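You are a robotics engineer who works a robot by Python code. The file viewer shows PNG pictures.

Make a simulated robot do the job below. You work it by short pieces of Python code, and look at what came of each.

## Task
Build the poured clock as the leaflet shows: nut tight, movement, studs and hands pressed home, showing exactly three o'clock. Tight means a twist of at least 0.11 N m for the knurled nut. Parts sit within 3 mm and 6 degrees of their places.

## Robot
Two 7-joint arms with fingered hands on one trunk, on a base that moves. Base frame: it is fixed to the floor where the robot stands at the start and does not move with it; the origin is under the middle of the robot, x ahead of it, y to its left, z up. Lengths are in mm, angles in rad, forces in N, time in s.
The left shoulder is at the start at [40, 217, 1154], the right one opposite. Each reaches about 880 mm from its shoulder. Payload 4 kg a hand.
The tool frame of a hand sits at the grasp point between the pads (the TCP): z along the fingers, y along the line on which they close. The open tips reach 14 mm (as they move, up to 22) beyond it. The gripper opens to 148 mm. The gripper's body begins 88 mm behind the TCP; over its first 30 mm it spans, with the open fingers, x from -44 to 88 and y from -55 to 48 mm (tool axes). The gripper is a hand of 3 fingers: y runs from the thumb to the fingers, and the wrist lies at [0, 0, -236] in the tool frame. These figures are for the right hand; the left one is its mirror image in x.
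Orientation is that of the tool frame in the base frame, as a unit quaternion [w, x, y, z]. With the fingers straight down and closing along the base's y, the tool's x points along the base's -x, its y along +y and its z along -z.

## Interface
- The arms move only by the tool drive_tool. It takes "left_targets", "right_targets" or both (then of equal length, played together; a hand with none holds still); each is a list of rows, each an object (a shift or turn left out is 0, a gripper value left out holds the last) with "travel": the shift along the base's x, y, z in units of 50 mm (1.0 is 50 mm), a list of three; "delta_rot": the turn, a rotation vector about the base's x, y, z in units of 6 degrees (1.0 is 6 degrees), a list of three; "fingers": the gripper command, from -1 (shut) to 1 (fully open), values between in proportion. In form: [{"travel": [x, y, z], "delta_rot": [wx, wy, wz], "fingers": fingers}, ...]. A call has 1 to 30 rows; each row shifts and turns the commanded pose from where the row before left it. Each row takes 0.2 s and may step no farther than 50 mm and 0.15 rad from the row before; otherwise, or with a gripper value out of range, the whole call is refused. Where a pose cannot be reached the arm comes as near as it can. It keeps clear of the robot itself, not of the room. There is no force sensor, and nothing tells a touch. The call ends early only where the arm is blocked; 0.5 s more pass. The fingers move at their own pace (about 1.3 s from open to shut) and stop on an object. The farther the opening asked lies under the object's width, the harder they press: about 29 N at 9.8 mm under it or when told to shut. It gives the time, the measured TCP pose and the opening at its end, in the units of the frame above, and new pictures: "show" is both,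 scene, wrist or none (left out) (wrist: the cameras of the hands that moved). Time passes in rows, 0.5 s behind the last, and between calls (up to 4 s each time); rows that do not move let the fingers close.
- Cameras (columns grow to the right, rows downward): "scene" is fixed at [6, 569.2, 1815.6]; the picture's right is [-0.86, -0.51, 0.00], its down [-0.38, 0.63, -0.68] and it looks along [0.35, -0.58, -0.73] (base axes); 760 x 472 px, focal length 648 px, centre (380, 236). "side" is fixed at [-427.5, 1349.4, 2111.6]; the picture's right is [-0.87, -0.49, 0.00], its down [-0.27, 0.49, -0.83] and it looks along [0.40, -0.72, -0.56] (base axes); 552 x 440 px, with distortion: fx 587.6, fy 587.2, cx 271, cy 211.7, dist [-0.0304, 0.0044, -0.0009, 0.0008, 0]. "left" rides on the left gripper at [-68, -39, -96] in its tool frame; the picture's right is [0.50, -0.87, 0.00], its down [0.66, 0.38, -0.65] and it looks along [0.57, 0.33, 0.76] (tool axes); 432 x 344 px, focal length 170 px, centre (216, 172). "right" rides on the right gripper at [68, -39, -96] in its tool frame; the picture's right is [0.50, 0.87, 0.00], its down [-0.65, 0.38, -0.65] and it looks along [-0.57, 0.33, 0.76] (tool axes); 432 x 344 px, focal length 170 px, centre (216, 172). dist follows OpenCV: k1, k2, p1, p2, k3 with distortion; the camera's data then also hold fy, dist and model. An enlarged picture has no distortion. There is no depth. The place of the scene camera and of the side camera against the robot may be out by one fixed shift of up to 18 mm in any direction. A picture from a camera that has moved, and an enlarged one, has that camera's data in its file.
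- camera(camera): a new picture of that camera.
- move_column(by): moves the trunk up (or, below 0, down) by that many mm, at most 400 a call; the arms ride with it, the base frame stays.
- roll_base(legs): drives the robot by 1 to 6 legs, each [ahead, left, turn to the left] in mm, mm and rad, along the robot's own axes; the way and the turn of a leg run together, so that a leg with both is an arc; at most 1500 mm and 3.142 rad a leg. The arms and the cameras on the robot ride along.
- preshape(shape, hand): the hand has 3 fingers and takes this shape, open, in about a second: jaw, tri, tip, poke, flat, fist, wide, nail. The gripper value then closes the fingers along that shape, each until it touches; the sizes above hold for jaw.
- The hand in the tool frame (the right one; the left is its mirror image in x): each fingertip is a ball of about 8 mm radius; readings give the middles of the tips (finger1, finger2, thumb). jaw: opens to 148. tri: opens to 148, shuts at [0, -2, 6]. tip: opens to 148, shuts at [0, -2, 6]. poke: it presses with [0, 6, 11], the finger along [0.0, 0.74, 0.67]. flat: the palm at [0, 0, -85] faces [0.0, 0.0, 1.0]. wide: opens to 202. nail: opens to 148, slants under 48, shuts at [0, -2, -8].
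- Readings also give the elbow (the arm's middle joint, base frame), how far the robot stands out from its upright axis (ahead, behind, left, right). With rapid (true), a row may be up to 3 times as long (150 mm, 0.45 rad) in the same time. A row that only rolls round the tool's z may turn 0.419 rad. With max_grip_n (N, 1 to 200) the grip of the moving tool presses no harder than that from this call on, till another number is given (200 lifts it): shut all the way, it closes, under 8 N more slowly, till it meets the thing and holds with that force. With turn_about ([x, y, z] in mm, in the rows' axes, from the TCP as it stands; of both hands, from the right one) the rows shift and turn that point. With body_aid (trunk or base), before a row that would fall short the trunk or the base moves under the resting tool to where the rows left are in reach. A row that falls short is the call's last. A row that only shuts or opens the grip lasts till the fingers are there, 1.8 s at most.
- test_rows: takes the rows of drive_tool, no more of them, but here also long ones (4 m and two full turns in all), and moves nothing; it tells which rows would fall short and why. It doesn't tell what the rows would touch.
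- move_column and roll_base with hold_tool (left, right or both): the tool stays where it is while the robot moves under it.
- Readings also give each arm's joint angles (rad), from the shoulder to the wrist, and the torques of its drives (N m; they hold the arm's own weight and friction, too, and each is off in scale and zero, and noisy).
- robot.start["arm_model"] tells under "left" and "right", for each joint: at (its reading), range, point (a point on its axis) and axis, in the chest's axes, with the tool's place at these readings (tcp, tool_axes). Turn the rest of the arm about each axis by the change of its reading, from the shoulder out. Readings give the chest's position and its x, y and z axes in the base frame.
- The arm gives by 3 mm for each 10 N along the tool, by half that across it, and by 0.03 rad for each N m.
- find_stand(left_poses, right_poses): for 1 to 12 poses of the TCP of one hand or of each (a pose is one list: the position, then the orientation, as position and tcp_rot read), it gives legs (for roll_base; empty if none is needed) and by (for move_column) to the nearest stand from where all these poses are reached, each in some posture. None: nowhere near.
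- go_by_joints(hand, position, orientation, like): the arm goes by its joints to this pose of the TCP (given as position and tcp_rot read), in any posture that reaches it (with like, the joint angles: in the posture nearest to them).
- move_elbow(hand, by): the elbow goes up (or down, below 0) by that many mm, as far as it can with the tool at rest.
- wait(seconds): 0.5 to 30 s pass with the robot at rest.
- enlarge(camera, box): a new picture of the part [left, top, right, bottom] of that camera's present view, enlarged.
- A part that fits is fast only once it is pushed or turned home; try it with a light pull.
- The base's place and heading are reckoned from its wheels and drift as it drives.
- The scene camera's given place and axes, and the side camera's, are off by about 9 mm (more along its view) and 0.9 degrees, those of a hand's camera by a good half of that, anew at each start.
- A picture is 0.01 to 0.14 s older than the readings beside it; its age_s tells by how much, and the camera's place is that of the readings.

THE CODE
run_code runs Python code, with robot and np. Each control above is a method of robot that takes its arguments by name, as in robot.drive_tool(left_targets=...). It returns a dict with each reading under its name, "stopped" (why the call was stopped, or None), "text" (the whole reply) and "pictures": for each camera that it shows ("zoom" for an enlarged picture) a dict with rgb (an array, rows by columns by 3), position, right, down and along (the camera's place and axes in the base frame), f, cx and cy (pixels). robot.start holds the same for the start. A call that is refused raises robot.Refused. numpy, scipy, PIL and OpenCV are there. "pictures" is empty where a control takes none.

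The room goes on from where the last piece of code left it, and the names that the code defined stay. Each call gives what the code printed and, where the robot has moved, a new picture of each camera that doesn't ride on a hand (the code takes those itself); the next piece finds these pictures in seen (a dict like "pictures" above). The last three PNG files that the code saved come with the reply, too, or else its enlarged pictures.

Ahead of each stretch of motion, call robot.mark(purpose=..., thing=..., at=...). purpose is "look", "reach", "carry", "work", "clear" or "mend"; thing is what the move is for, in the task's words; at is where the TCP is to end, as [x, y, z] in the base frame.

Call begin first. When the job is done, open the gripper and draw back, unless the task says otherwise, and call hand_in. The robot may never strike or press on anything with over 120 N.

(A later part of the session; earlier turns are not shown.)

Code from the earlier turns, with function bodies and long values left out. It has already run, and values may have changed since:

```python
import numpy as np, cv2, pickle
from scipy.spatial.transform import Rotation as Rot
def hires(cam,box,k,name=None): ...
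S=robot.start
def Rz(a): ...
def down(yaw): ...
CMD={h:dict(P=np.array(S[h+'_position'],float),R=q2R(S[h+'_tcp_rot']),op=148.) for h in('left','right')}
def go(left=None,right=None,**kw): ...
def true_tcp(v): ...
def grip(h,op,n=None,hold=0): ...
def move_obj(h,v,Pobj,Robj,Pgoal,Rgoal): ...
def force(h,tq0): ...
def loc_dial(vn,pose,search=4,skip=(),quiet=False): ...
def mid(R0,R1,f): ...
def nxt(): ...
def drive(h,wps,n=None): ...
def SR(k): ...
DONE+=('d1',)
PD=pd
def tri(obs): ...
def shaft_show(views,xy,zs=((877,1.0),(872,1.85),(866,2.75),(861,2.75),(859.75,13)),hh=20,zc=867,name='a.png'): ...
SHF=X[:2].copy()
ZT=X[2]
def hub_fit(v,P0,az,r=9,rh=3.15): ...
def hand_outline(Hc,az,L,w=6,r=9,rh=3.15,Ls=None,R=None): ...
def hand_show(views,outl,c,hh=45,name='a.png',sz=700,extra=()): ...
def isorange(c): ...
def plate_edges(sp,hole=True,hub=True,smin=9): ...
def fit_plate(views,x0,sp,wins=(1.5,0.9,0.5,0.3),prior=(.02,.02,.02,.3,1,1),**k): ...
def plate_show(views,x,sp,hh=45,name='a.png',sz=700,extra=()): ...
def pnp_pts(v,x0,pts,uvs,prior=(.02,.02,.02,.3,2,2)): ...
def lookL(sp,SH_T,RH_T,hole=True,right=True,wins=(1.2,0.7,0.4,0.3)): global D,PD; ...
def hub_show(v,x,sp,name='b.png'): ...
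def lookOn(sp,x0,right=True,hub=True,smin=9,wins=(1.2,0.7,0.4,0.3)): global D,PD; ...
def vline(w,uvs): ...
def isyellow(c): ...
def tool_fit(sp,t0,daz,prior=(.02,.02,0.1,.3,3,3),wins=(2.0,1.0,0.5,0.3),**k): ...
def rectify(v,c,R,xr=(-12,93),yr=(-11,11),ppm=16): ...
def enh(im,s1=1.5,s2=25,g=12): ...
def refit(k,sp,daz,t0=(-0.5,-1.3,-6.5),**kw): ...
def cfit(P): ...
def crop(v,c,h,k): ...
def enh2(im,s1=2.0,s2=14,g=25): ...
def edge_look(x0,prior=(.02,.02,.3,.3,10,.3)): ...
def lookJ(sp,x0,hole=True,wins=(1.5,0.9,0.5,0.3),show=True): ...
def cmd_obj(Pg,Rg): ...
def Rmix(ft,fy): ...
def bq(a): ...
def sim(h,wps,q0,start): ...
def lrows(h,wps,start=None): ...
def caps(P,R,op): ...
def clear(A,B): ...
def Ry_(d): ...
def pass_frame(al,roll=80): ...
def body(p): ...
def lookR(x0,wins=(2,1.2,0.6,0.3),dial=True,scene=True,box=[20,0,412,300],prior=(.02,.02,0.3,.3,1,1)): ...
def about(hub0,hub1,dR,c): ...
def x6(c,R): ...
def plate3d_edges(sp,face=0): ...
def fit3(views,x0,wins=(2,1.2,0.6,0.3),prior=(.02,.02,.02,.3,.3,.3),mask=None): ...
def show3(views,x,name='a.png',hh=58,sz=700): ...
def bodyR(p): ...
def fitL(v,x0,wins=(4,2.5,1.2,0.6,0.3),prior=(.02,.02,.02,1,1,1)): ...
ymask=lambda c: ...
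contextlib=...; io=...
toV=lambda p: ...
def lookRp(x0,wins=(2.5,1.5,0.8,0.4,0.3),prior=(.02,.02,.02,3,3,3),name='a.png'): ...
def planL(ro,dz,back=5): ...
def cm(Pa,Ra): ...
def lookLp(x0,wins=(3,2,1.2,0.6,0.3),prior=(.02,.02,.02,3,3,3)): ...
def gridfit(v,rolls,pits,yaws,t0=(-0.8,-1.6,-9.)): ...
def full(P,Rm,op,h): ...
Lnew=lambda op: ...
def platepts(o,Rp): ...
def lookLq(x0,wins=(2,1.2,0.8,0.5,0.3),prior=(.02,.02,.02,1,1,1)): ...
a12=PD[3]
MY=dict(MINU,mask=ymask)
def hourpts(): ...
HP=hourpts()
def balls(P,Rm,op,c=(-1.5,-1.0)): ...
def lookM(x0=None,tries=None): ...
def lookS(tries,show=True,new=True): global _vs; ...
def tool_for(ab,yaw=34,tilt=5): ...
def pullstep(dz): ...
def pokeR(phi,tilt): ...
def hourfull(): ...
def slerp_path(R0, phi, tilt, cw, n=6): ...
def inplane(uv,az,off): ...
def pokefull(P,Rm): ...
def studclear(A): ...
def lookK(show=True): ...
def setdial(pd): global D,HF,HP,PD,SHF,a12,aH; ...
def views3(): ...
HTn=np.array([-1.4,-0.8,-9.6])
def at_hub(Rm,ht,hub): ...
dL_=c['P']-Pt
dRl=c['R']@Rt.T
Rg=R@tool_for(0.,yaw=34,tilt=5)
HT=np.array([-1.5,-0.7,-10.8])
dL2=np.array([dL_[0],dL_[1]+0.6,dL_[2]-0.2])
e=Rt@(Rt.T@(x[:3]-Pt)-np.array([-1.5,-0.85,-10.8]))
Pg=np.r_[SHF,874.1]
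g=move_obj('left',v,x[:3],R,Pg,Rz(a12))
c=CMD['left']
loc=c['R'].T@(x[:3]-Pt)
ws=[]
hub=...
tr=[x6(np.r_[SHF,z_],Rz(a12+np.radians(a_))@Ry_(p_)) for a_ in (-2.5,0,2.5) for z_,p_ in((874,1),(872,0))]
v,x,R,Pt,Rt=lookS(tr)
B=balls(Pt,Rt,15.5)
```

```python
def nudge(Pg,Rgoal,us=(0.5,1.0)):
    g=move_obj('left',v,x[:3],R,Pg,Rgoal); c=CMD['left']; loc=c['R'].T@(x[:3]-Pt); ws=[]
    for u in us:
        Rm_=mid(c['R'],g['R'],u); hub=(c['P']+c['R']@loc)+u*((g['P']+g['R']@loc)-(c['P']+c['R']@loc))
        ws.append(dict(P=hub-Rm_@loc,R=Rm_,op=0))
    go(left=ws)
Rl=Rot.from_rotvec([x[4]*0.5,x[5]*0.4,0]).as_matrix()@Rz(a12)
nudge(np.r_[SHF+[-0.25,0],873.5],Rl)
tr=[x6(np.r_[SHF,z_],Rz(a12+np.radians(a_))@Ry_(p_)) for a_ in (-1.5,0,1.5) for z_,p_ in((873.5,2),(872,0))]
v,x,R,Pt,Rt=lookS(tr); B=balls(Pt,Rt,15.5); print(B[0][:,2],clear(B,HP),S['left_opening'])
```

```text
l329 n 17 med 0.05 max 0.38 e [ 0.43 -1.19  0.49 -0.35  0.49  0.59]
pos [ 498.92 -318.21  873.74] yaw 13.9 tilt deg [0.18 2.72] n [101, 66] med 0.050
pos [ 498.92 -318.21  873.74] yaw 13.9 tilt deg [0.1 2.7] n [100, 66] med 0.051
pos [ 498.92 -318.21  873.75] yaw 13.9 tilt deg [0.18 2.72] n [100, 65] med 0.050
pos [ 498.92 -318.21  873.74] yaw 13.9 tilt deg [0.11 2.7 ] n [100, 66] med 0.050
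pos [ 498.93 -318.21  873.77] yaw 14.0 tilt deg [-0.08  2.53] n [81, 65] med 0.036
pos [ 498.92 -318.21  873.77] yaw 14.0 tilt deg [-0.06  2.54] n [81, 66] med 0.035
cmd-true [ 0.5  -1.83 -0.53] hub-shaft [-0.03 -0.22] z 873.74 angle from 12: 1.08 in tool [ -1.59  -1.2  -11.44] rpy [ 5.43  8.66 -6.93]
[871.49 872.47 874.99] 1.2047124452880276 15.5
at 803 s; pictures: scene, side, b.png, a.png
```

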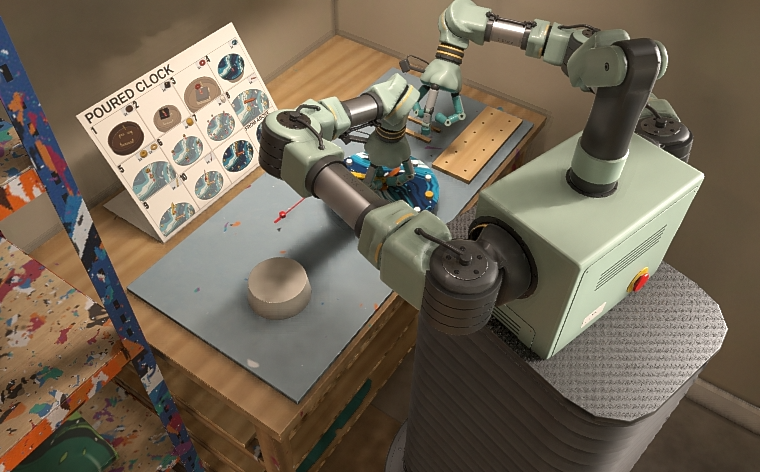

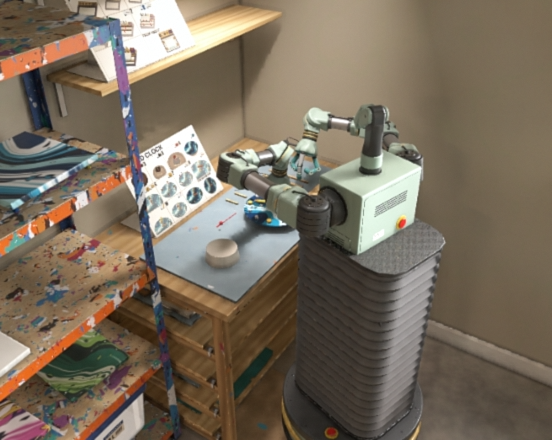

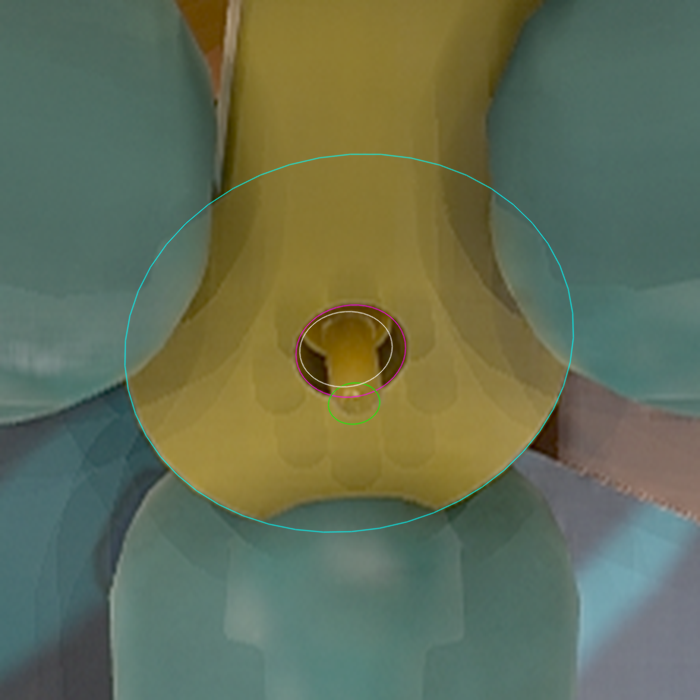

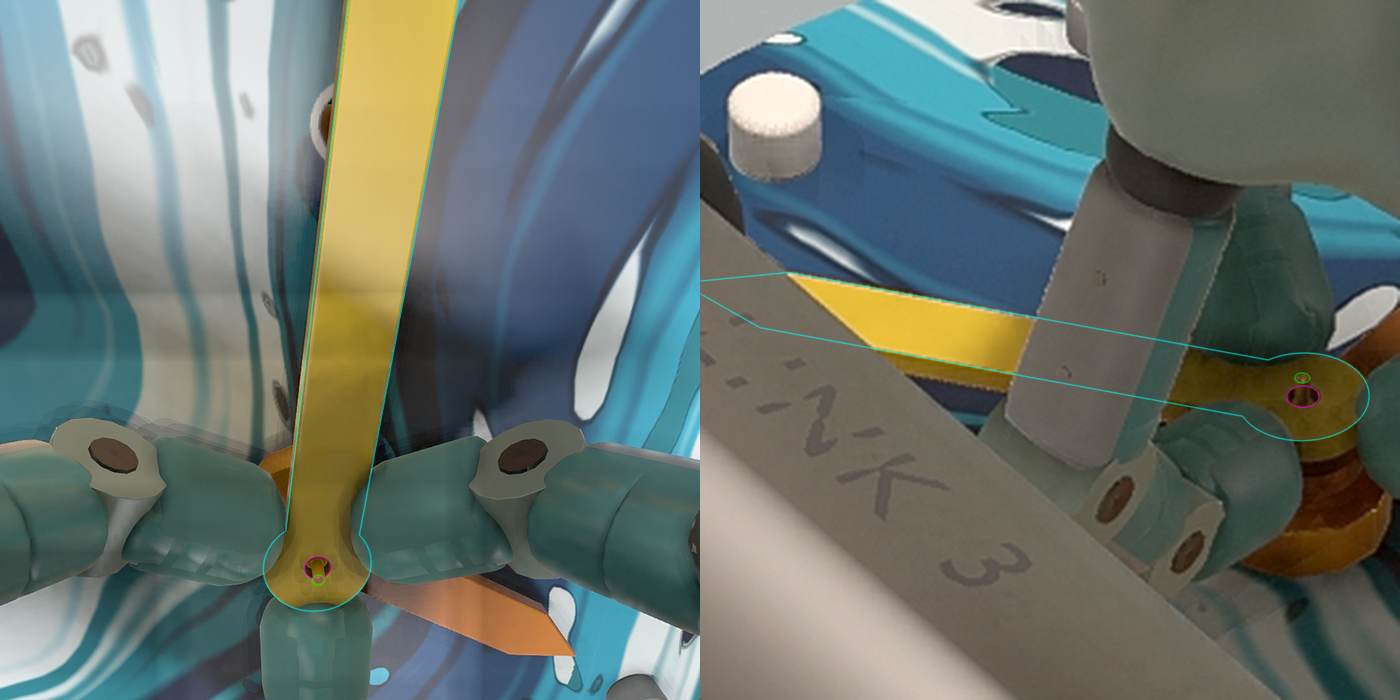

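```python
c=CMD['left']; tq0=np.array(S['left_joint torques'])
R1=Rz(np.radians(1.5))@c['R']; loc=c['R'].T@(x[:3]-Pt); hubc=c['P']+c['R']@loc+[0,0.2,0]
go(left=[dict(P=hubc-R1@loc-[0,0,z_],R=R1,op=0) for z_ in (0,0.2,1.0,1.8)])
tr=[x6(np.r_[SHF,z_],Rz(a12+np.radians(a_))@Ry_(p_)) for a_ in (-1.5,0,1.5) for z_,p_ in((873.,2),(871.5,0))]
v,x,R,Pt,Rt=lookS(tr); B=balls(Pt,Rt,15.5); print(B[0][:,2],clear(B,HP),S['left_opening'],force('left',tq0))
```

```text
l330 n 17 med 0.04 max 0.86 e [-0.2  -0.41  1.13 -1.11 -0.47 -0.1 ]
pos [ 498.57 -318.07  873.28] yaw 14.8 tilt deg [-0.69 -0.27] n [86, 64] med 0.050
pos [ 498.57 -318.07  873.28] yaw 14.8 tilt deg [-0.67 -0.24] n [91, 64] med 0.057
pos [ 498.56 -318.07  873.28] yaw 14.8 tilt deg [-0.75 -0.31] n [85, 64] med 0.048
pos [ 498.57 -318.07  873.28] yaw 14.8 tilt deg [-0.65 -0.23] n [91, 64] med 0.053
pos [ 498.54 -318.1   873.12] yaw 14.9 tilt deg [-1.85  3.15] n [70, 42] med 0.064
pos [ 498.54 -318.1   873.13] yaw 14.9 tilt deg [-1.76  3.2 ] n [70, 42] med 0.067
cmd-true [ 0.92 -1.6  -1.84] hub-shaft [-0.38 -0.08] z 873.28 angle from 12: 0.15 in tool [ -1.77  -1.14 -11.47] rpy [ 3.77  5.99 -7.73]
[871.02 871.99 874.48] 1.2101251632196792 15.1 [0.23 1.34 3.1 ]
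at 805 s; pictures: scene, side, b.png, a.png
```

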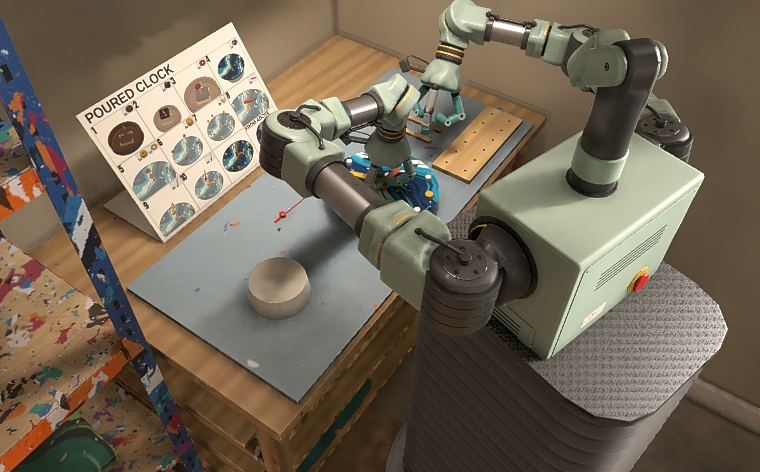

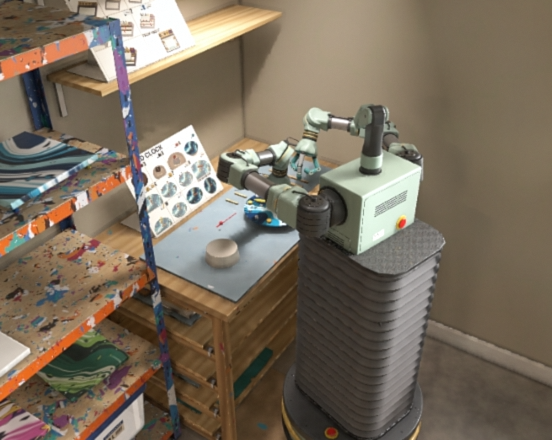

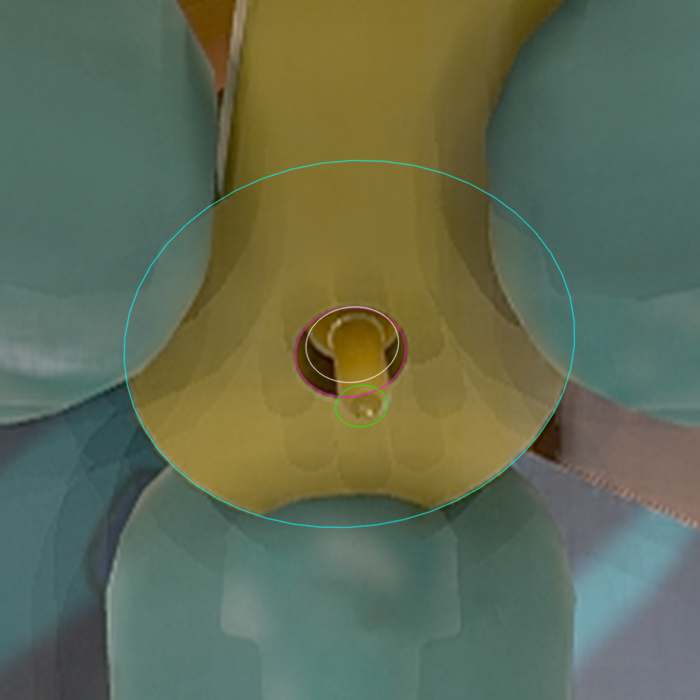

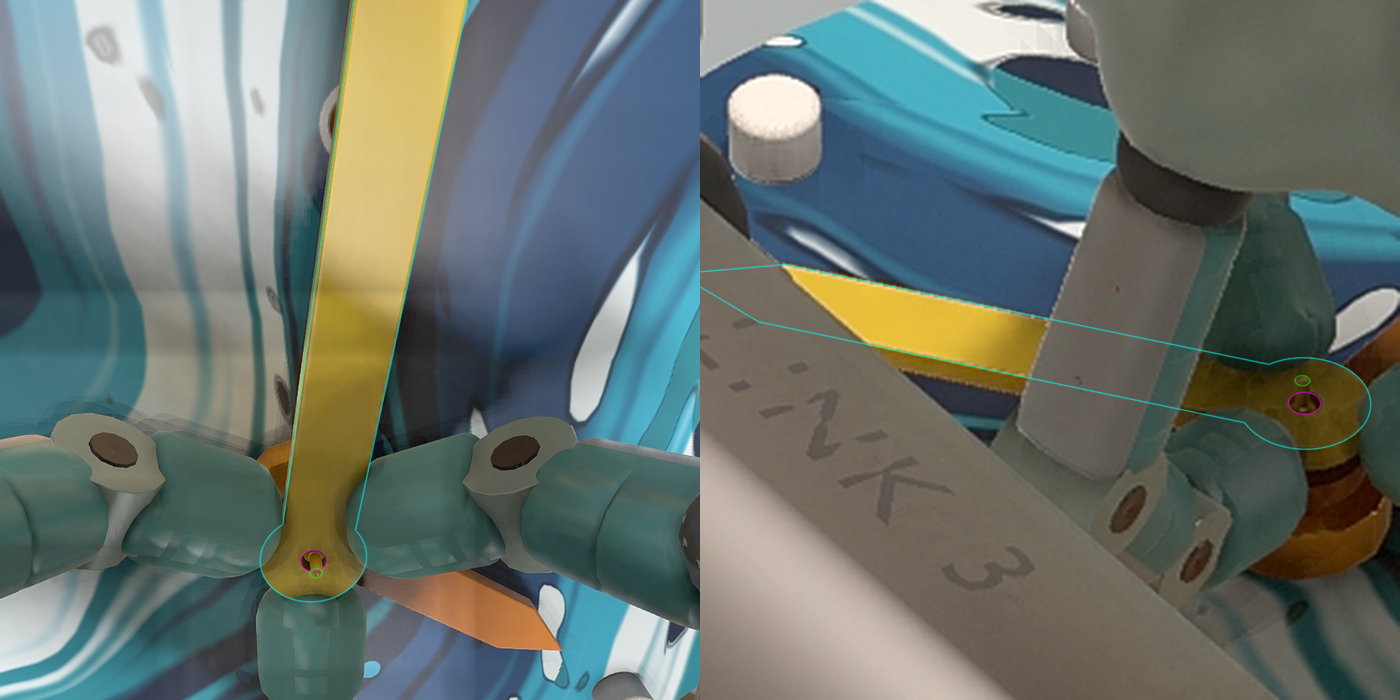

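```python
c=CMD['left']; R1=Rz(np.radians(0.5))@c['R']
drive('left',[dict(P=c['P']+[0.35,0,-z_],R=R1,op=0) for z_ in (0.3,1.0,1.8)],n=7)
tr=[x6(np.r_[SHF,z_],Rz(a12+np.radians(a_))@Ry_(p_)) for a_ in (-1.5,0,1.5) for z_,p_ in((873.,0),(871.5,0))]
v,x,R,Pt,Rt=lookS(tr); B=balls(Pt,Rt,14.5); print(B[0][:,2],clear(B,HP),S['left_opening'],force('left',tq0))
```

```text
l331 n 16 med 0.05 max 0.40 e [ 0.88 -0.96 -1.23  0.93  0.54 -0.52]
pos [ 498.59 -318.02  873.02] yaw 14.5 tilt deg [-1.96 -0.12] n [85, 63] med 0.045
pos [ 498.59 -318.02  873.02] yaw 14.5 tilt deg [-1.96 -0.12] n [85, 63] med 0.045
pos [ 498.59 -318.02  873.03] yaw 14.5 tilt deg [-1.94 -0.1 ] n [85, 64] med 0.044
pos [ 498.59 -318.02  873.02] yaw 14.5 tilt deg [-1.87 -0.08] n [86, 64] med 0.044
pos [ 498.59 -318.03  873.02] yaw 14.5 tilt deg [-1.88 -0.08] n [86, 64] med 0.042
pos [ 498.58 -318.05  872.91] yaw 14.6 tilt deg [-2.7   3.35] n [73, 41] med 0.059
cmd-true [ 1.42 -1.68 -2.75] hub-shaft [-0.36 -0.04] z 873.02 angle from 12: 0.43 in tool [ -1.85  -1.38 -12.07] rpy [ 2.58  6.43 -8.36]
[870.19 871.1  873.52] 0.2882723886352281 15.4 [-1.02 -0.25  6.26]
at 805 s; pictures: scene, side, b.png, a.png
```

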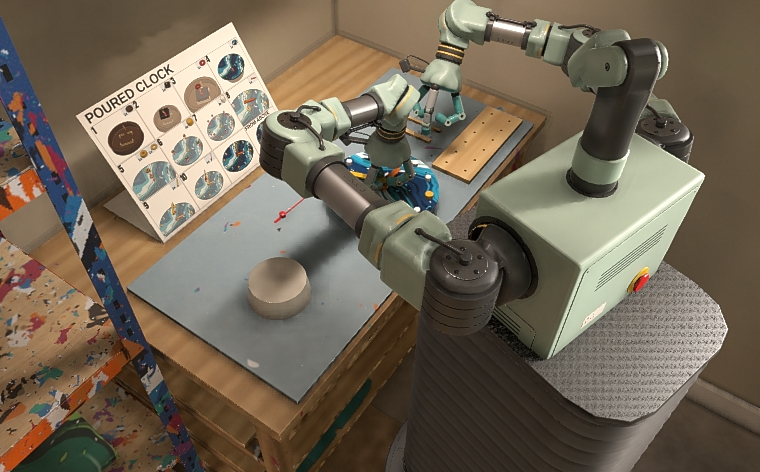

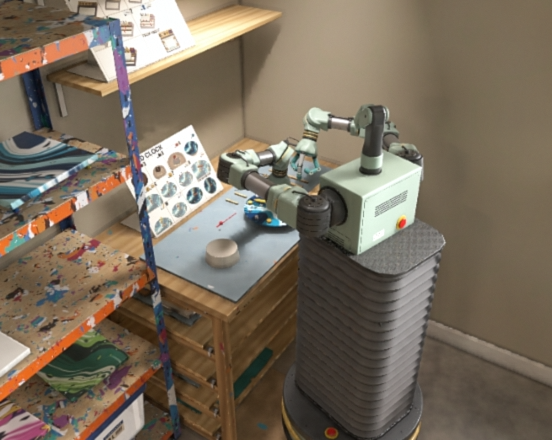

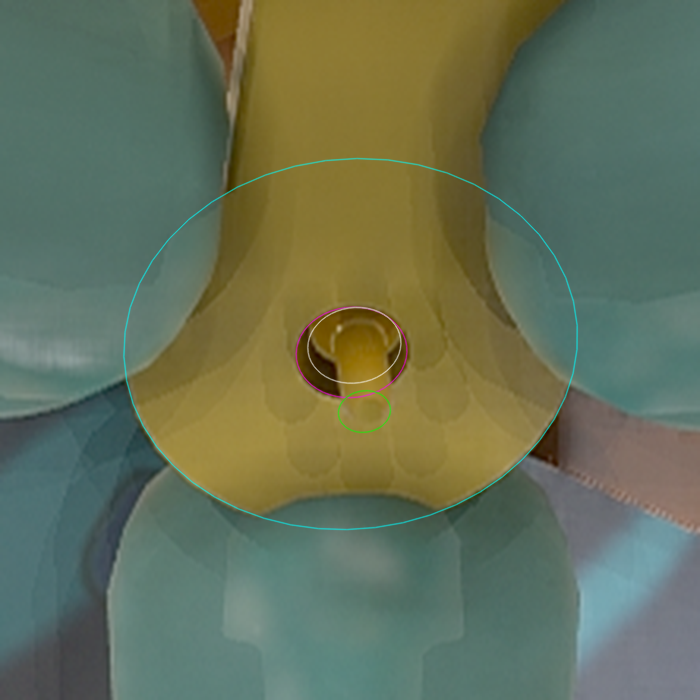

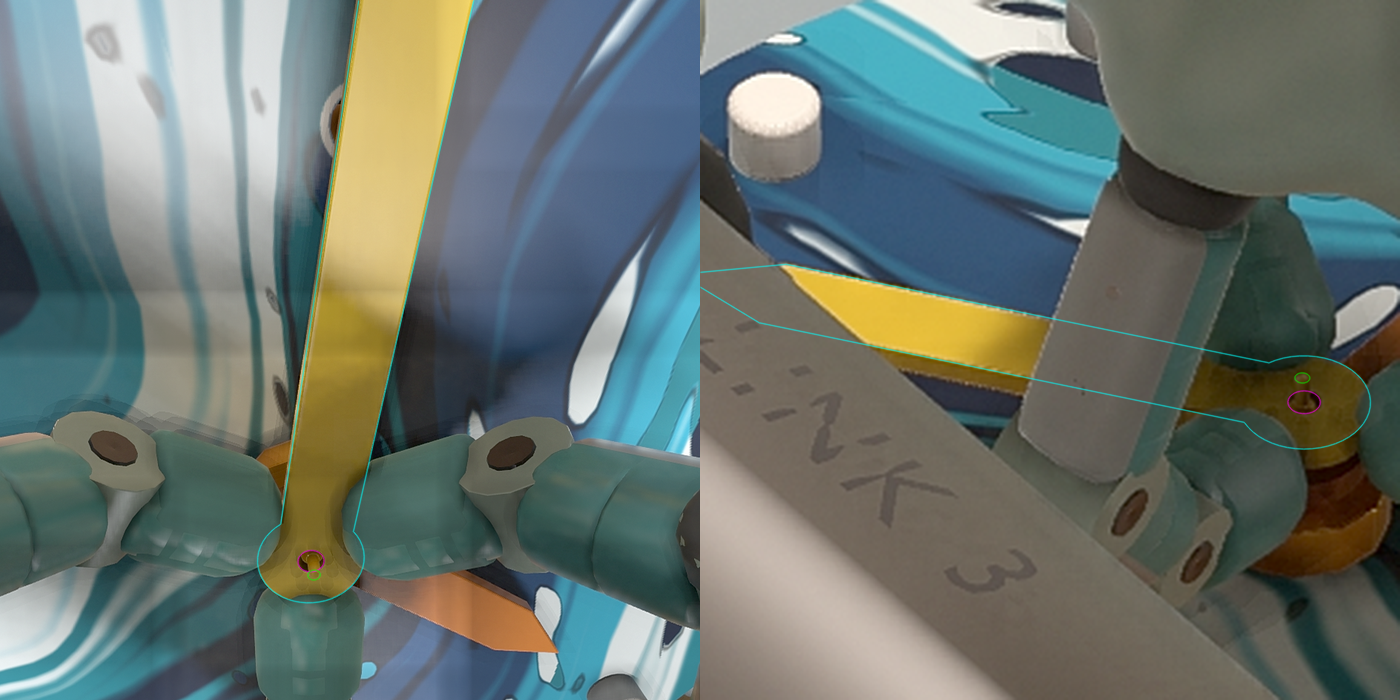

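```python
c=CMD['left']; dRl=c['R']@Rt.T
drive('left',[dict(P=c['P']+[-0.3,0,z_],R=c['R'],op=0) for z_ in (1.2,2.3)],n=3)
grip('left',20,n=3)
tr=[x6(np.r_[SHF,873.3],Rz(a12+np.radians(a_))@Ry_(7)) for a_ in (-5,-2.5,0,2.5,5,7.5,10,12.5,15,17.5,20)]
v,x,R,Pt,Rt=lookS(tr); print(S['left_opening'])
```

```text
l332 n 16 med 0.05 max 0.36 e [ 0.11 -1.61  0.12 -1.2  -0.05 -1.63]
pos [ 499.36 -317.93  872.84] yaw 14.2 tilt deg [1.38 3.35] n [119, 79] med 0.057
pos [ 499.37 -317.92  872.84] yaw 14.2 tilt deg [1.3  3.36] n [119, 80] med 0.055
pos [ 499.31 -317.97  872.7 ] yaw 14.4 tilt deg [0.45 6.93] n [74, 56] med 0.074
pos [ 499.32 -317.97  872.71] yaw 17.1 tilt deg [0.37 6.33] n [67, 55] med 0.075
pos [ 499.34 -317.95  872.76] yaw 23.6 tilt deg [0.42 4.69] n [65, 59] med 0.049
pos [ 499.36 -317.96  872.81] yaw 26.2 tilt deg [1.32 4.05] n [67, 61] med 0.058
pos [ 499.34 -317.96  872.77] yaw 26.5 tilt deg [0.65 5.18] n [65, 56] med 0.062
pos [ 499.34 -317.95  872.77] yaw 29.0 tilt deg [0.58 4.67] n [64, 56] med 0.056
pos [ 499.37 -317.93  872.85] yaw 34.2 tilt deg [1.1  3.49] n [63, 57] med 0.054
pos [ 499.36 -317.94  872.81] yaw 35.9 tilt deg [1.13 3.79] n [62, 58] med 0.058
pos [ 499.36 -317.94  872.79] yaw 37.3 tilt deg [0.4  4.17] n [63, 58] med 0.054
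cmd-true [ 0.48 -2.21 -0.16] hub-shaft [0.42 0.07] z 872.84 angle from 12: 0.78 in tool [ -1.61  -1.75 -12.14] rpy [ 6.42  9.01 -8.5 ]
19.2
at 807 s; pictures: scene, side, b.png, a.png
```

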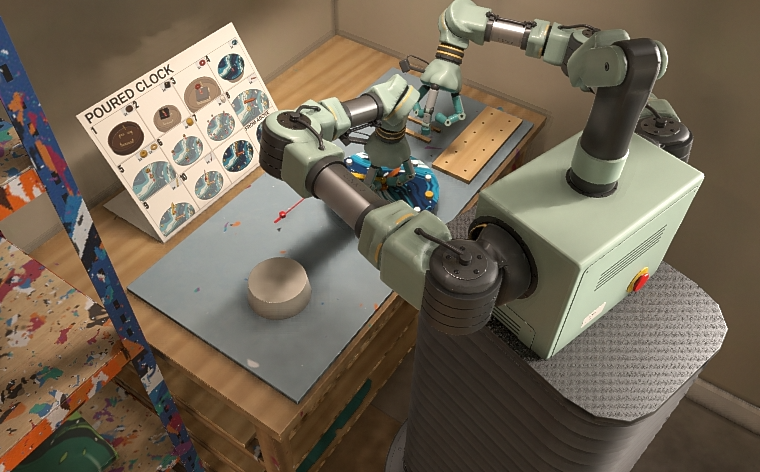

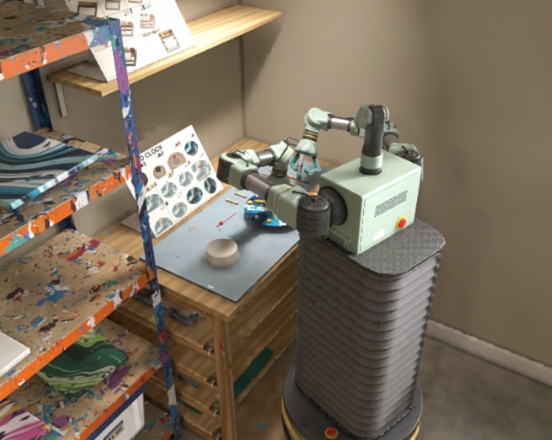

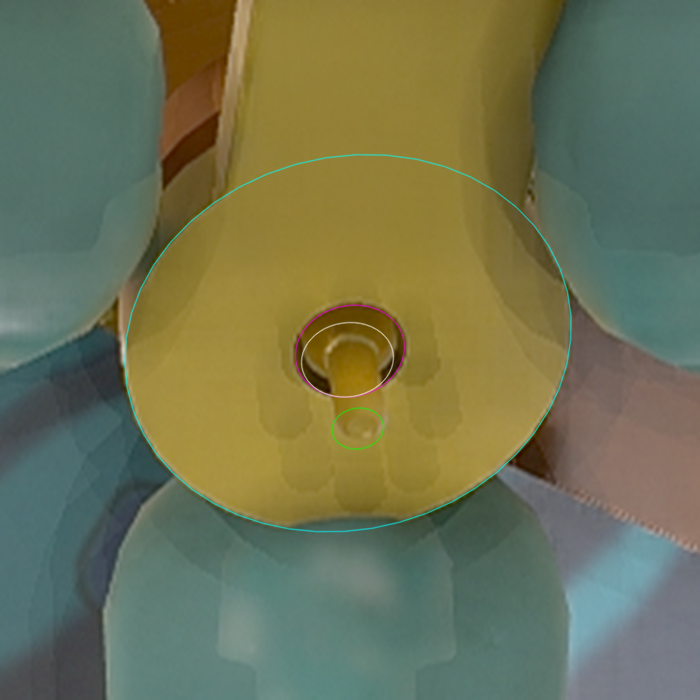

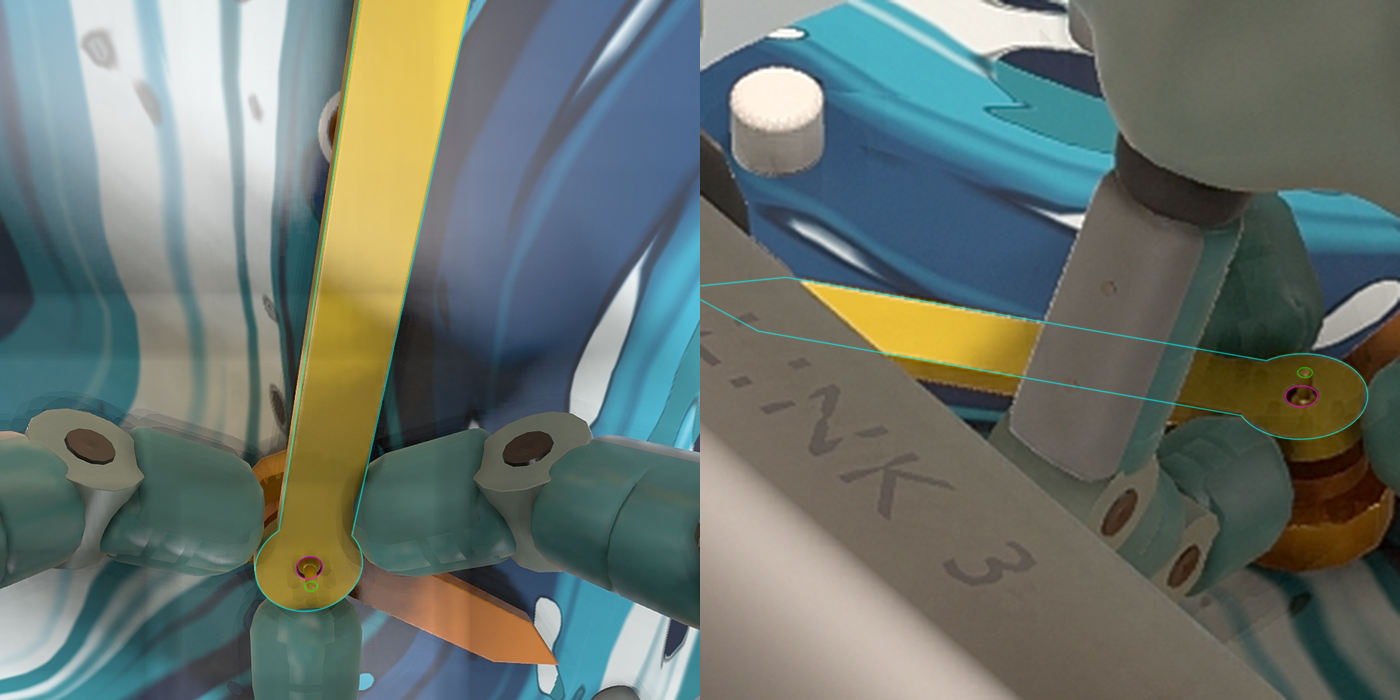

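```python
c=CMD['left']; dRl=c['R']@Rt.T; dL_=np.array([0.5,-1.8,-0.3])
Rg=Rz(a12)@Ry_(1.5)@down(30); hub=np.r_[SHF,872.9]; CT=np.array([-1.4,-0.85,0])
def over(Rm,ht): return dict(P=hub-Rm@(CT+[0,0,ht])+dL_,R=dRl@Rm)
drive('left',[dict(P=c['P'],R=c['R'],op=25)])
ws=[dict(over(Rt,-9.5),op=25),dict(over(mid(Rt,Rg,0.25),-5),op=25),dict(over(mid(Rt,Rg,0.65),-1.5),op=22),dict(over(mid(Rt,Rg,0.92),-0.3),op=15),dict(over(Rg,-0.5),op=10),dict(over(Rg,-1.5),op=10)]
PLs=platepts(x[:3],R)
print([round(clear(balls(w['P']-dL_,dRl.T@w['R'],w['op']),PLs),1) for w in ws])
robot.mark(purpose='reach',thing='minute hand',at=ws[-1]['P'].tolist())
drive('left',ws,n=25)
tr=[x6(np.r_[SHF,872.9],Rz(a12+np.radians(a_))@Ry_(p_)) for a_ in (-5,-2.5,0,2.5,5,7.5) for p_ in (3,7)]
v,x,R,Pt,Rt=lookS(tr); print(S['left_opening'],S['left_fingertips'])
```

```text
[np.float64(3.0), np.float64(4.7), np.float64(5.6), np.float64(4.3), np.float64(2.8), np.float64(1.9)]
l333 n 17 med 0.04 max 0.38 e [ 0.03  0.38 -0.44 -1.12 -0.08 -0.77]
pos [ 499.63 -318.06  873.76] yaw 10.4 tilt deg [0.39 2.23] n [30, 7] med 0.064
pos [ 498.99 -318.19  873.12] yaw 9.8 tilt deg [1.09 9.04] n [27, 10] med 0.049
pos [ 499.53 -318.1   873.75] yaw 12.6 tilt deg [-1.38  3.46] n [32, 9] med 0.075
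pos [ 499.06 -318.06  873.2 ] yaw 15.6 tilt deg [-2.14  3.45] n [79, 11] med 0.092
pos [ 499.05 -318.25  873.14] yaw 15.5 tilt deg [9.29 6.96] n [81, 10] med 0.072
pos [ 498.95 -318.24  873.01] yaw 15.9 tilt deg [-0.96  6.34] n [92, 12] med 0.068
pos [ 499.12 -318.27  873.27] yaw 15.7 tilt deg [4.48 7.36] n [92, 10] med 0.044
pos [ 499.21 -318.21  873.32] yaw 15.9 tilt deg [-1.04  7.97] n [88, 10] med 0.062
pos [ 499.52 -318.09  873.7 ] yaw 20.8 tilt deg [-1.48  3.81] n [30, 14] med 0.040
pos [ 499.19 -318.14  873.35] yaw 19.7 tilt deg [-0.7  7.9] n [28, 15] med 0.051
pos [ 499.28 -318.1   873.37] yaw 22.5 tilt deg [0.12 3.29] n [25, 11] med 0.065
pos [ 499.   -318.19  873.11] yaw 23.0 tilt deg [-2.6   7.17] n [27, 11] med 0.040
cmd-true [ 0.87 -2.02 -0.37] hub-shaft [ 0.17 -0.28] z 873.27 angle from 12: -0.73 in tool [-1.43 -1.59 -1.79] rpy [6.5  4.74 1.06]
9.5 [[-10.7, 6.7, -7.9], [11.3, 5.9, -7.0], [0.1, -12.5, -8.0]]
at 810 s; pictures: scene, side, b.png, a.png
```

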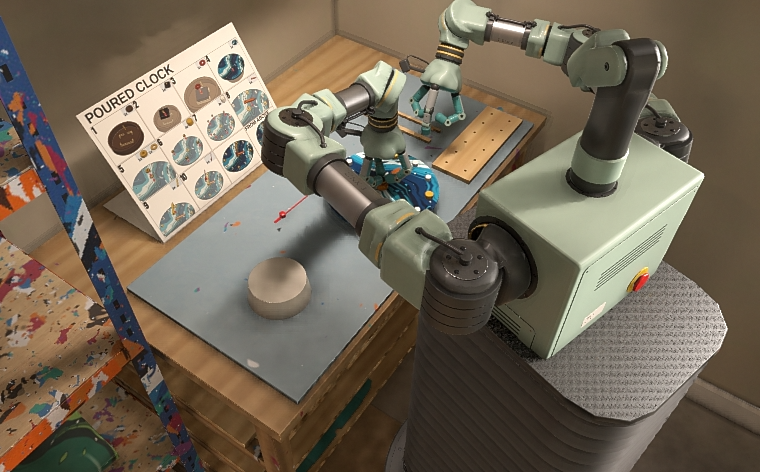

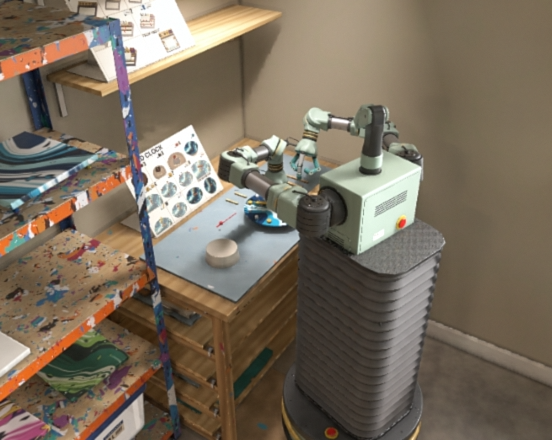

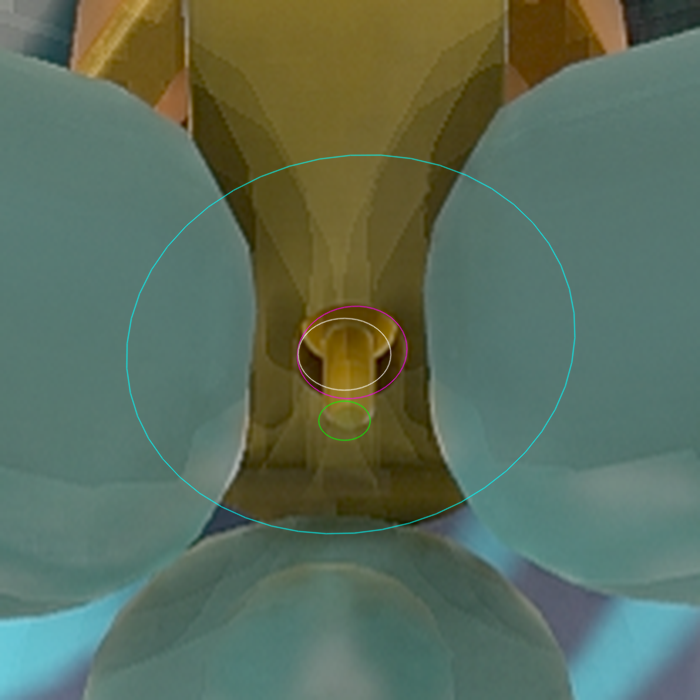

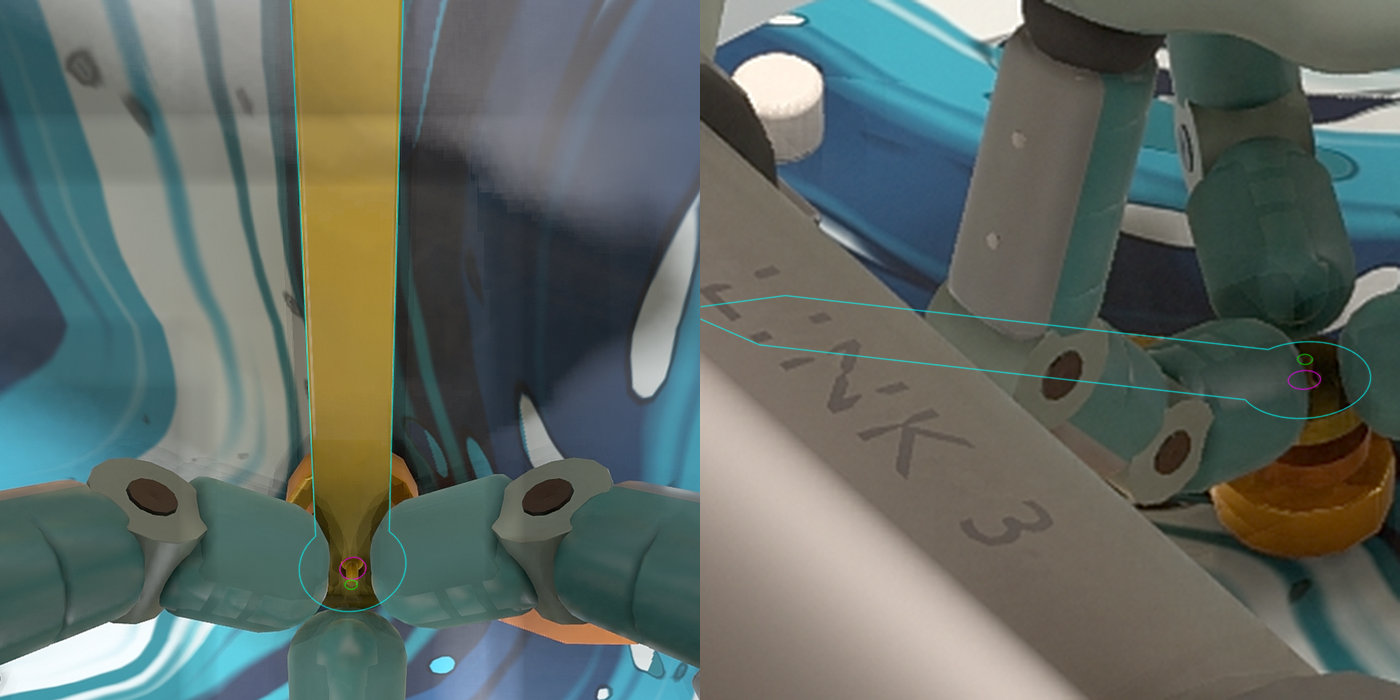

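```python
c=CMD['left']; tq0=np.array(S['left_joint torques']); e=Rt@np.array([0,-0.5,0])
robot.mark(purpose='work',thing='minute hand',at=(c['P']-[0,0,9]).tolist())
drive('left',[dict(P=c['P']+e-[0,0,z_],R=Rz(np.radians(a_))@c['R'],op=10) for z_,a_ in ((0.7,0),(1.6,0),(2.4,-0.2),(3.0,-0.5))])
def lookT(zs=(873.,872,871),angs=(-2,0,2),ps=(0,3)):
    """from above: roll held near zero, as the fingers hide the rim"""
    i=nxt(); v=hires('left',[20,0,412,270],5,'l%d'%i); loc_dial('l%d'%i,PD,skip=DONE); Pt,Rt=true_tcp(v); best=None
    for z_ in zs:
      for a_ in angs:
        for p_ in ps:
            with contextlib.redirect_stdout(io.StringIO()) as so:
                x,R=fit_plate([v],x6(np.r_[SHF,z_],Rz(a12+np.radians(a_))@Ry_(p_)),MY,wins=(1.2,0.7,0.4,0.3),prior=(1.5,1.5,0.05,.3,8,1),smin=15,hub=False)
            L=so.getvalue().splitlines()[-1]; nn=sum(eval('['+L.split(' n [')[1].split(']')[0]+']')); med=float(L.split('med')[1])
            if best is None or (med+0.02)/nn**3<best[0]: best=((med+0.02)/nn**3,x,R,L)
    _,x,R,L=best; print(L)
    print('cmd-true',CMD['left']['P']-Pt,'hub-shaft',x[:2]-SHF,'z %.2f'%x[2],'angle from 12: %.2f'%((np.degrees(PD[3]-x[3])+180)%360-180),'in tool',Rt.T@(x[:3]-Pt),'F',force('left',tq0))
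    hub_show(v,x,MY); plate_show([v],x,MY,hh=48,extra=[(np.r_[SHF,ZT],1.0)]); return v,x,R,Pt,Rt
v,x,R,Pt,Rt=lookT()
```

```text
l334 n 17 med 0.04 max 0.34 e [-0.09 -0.75 -0.43 -0.8   1.93 -1.84]
pos [ 498.95 -318.33  871.49] yaw 16.6 tilt deg [-6.11 -2.51] n [85] med 0.029
cmd-true [ 0.69 -2.01 -0.42] hub-shaft [ 0.   -0.33] z 871.49 angle from 12: -1.65 in tool [-1.14 -0.86 -2.96] F [0.28 0.91 1.92]
at 811 s; pictures: scene, side, b.png, a.png
```

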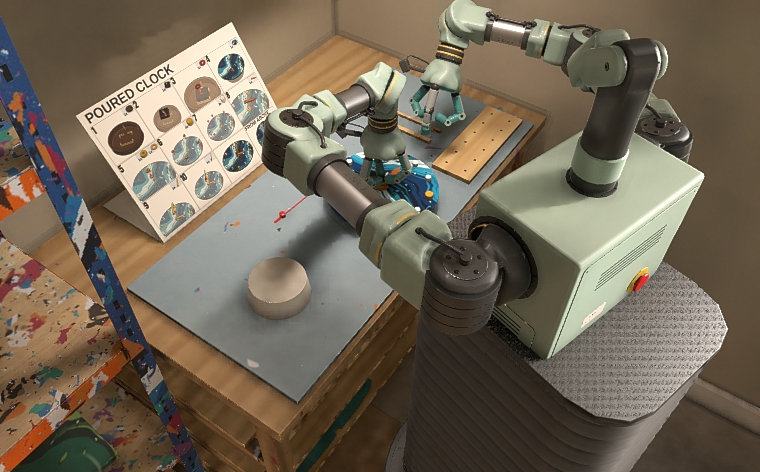

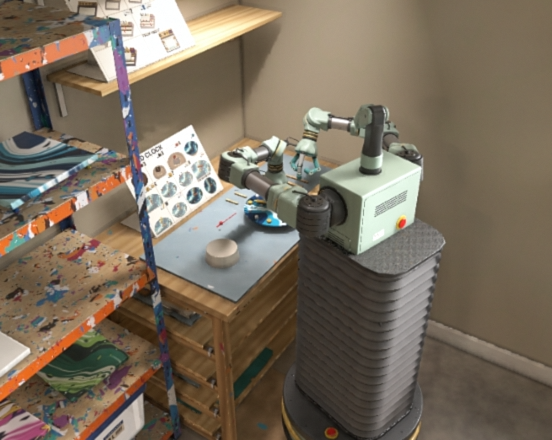

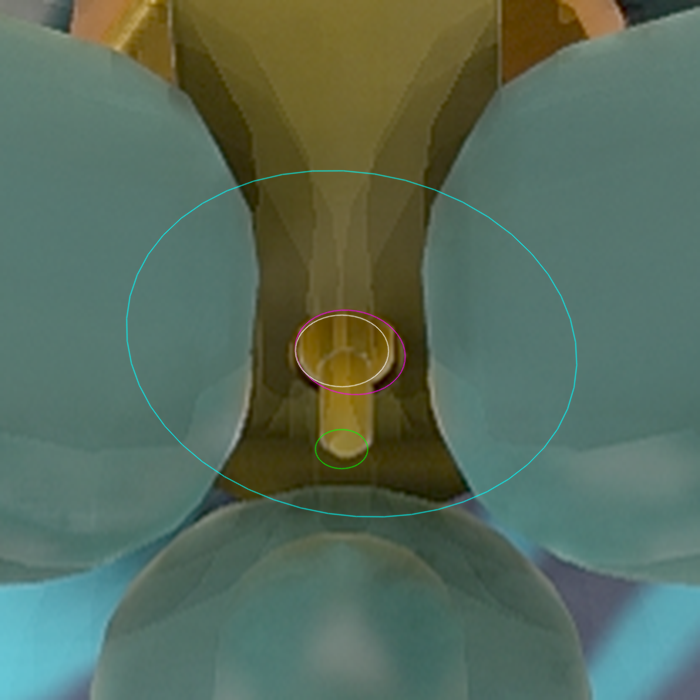

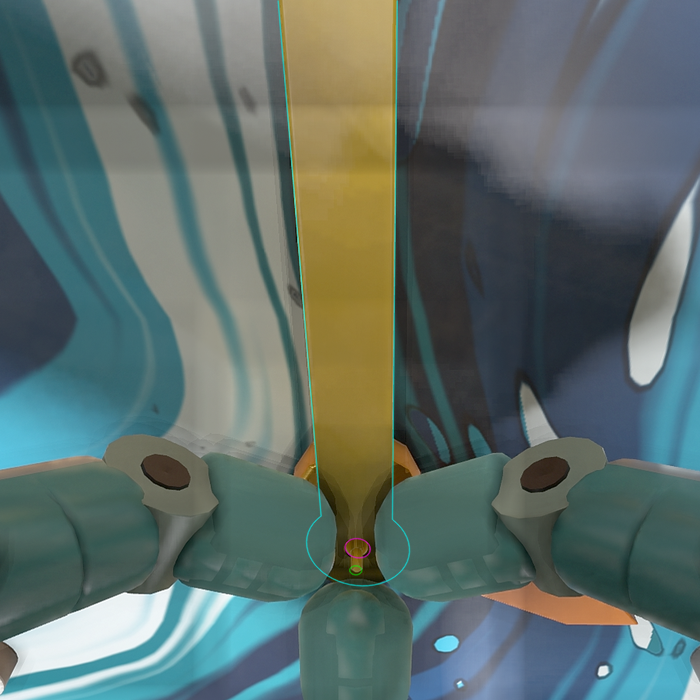

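```python
c=CMD['left']; R1=Rz(np.radians(-1.4))@c['R']
drive('left',[dict(P=c['P']-[0,0,z_],R=R1,op=10) for z_ in (0.3,0.8,2.2,3.8,5.2,6.0,6.0)])
v,x,R,Pt,Rt=lookT(zs=(871.3,870.4),ps=(0,)); print(S['left_opening'],S['left_fingertips'])
```

```text
l335 n 17 med 0.04 max 0.33 e [-0.17 -0.64  0.11 -1.16 -1.51 -1.83]
pos [ 498.9  -318.32  870.91] yaw 16.5 tilt deg [-0.06  0.26] n [88] med 0.049
cmd-true [ 0.4  -1.67 -5.71] hub-shaft [-0.05 -0.32] z 870.91 angle from 12: -1.59 in tool [-1.15 -0.37 -3.08] F [ 0.04  0.66 11.94]
10.3 [[-10.7, 6.7, -7.9], [10.9, 6.9, -7.2], [0.1, -11.8, -8.2]]
at 813 s; pictures: scene, side, b.png, a.png
```

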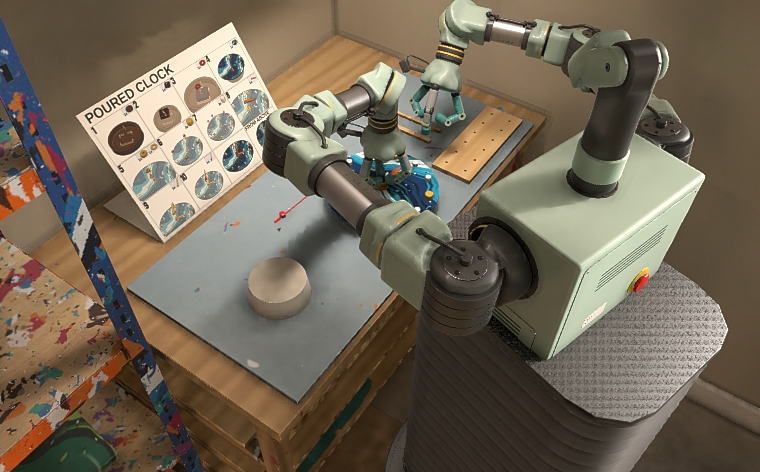

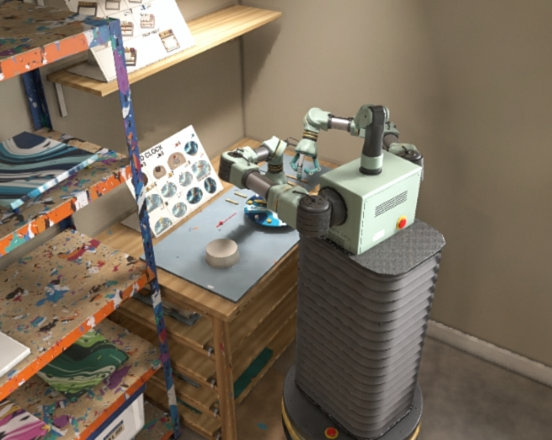

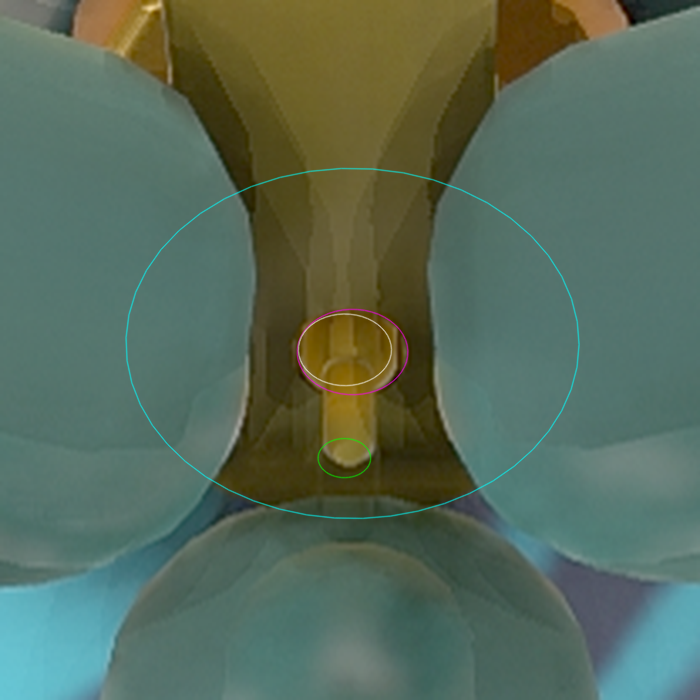

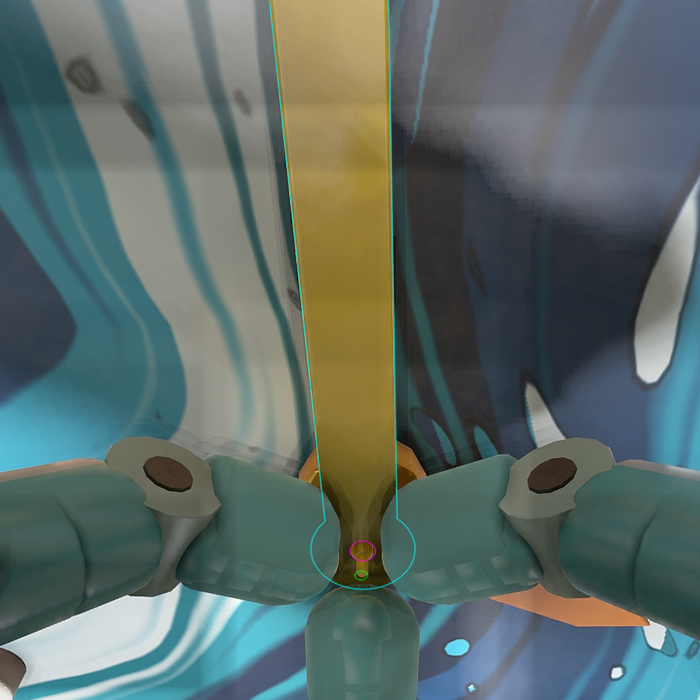

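```python
c=CMD['left']; dRl=c['R']@Rt.T; dL_=np.array([0.6,-1.9,-0.4]); aM=np.radians(16.4)
hub=np.r_[SHF,871.2]; Rg=tool_for(aM,yaw=33,tilt=4)
print(clear(balls(hub-Rg@(CT+[0,0,-9.9]),Rg,15),HP),balls(hub-Rg@(CT+[0,0,-9.9]),Rg,15)[0][:,2]-871.2)
ws=[dict(P=c['P']+[0,0,3.5],R=c['R'],op=10),dict(P=c['P']+[0,0,6.5],R=c['R'],op=10),dict(over(mid(Rt,Rg,0.2),-2.0),op=24),dict(over(mid(Rt,Rg,0.5),-2.5),op=24),dict(over(mid(Rt,Rg,0.8),-5.5),op=24),dict(over(Rg,-8.5),op=24),dict(over(Rg,-9.9),op=24)]
drive('left',ws,n=4)
v,x,R,Pt,Rt=lookS([x6(np.r_[SHF,z_],Rz(aM)) for z_ in (870.4,871.3)]); print(S['left_opening'])
```

```text
0.17538358075097804 [0.27 0.27 1.89]
l336 n 18 med 0.03 max 0.96 e [ 0.62 -1.02  0.86 -0.67 -0.51  0.57]
pos [ 499.   -318.12  871.43] yaw 16.6 tilt deg [-0.99 -0.13] n [125, 81] med 0.060
pos [ 499.   -318.12  871.43] yaw 16.6 tilt deg [-0.91 -0.12] n [125, 79] med 0.060
cmd-true [ 0.68 -2.01 -0.92] hub-shaft [ 0.05 -0.13] z 871.43 angle from 12: -1.67 in tool [-1.24 -1.04 -9.61] rpy [ 2.36  1.83 -2.6 ]
24.7
at 815 s; pictures: scene, side, b.png, a.png
```

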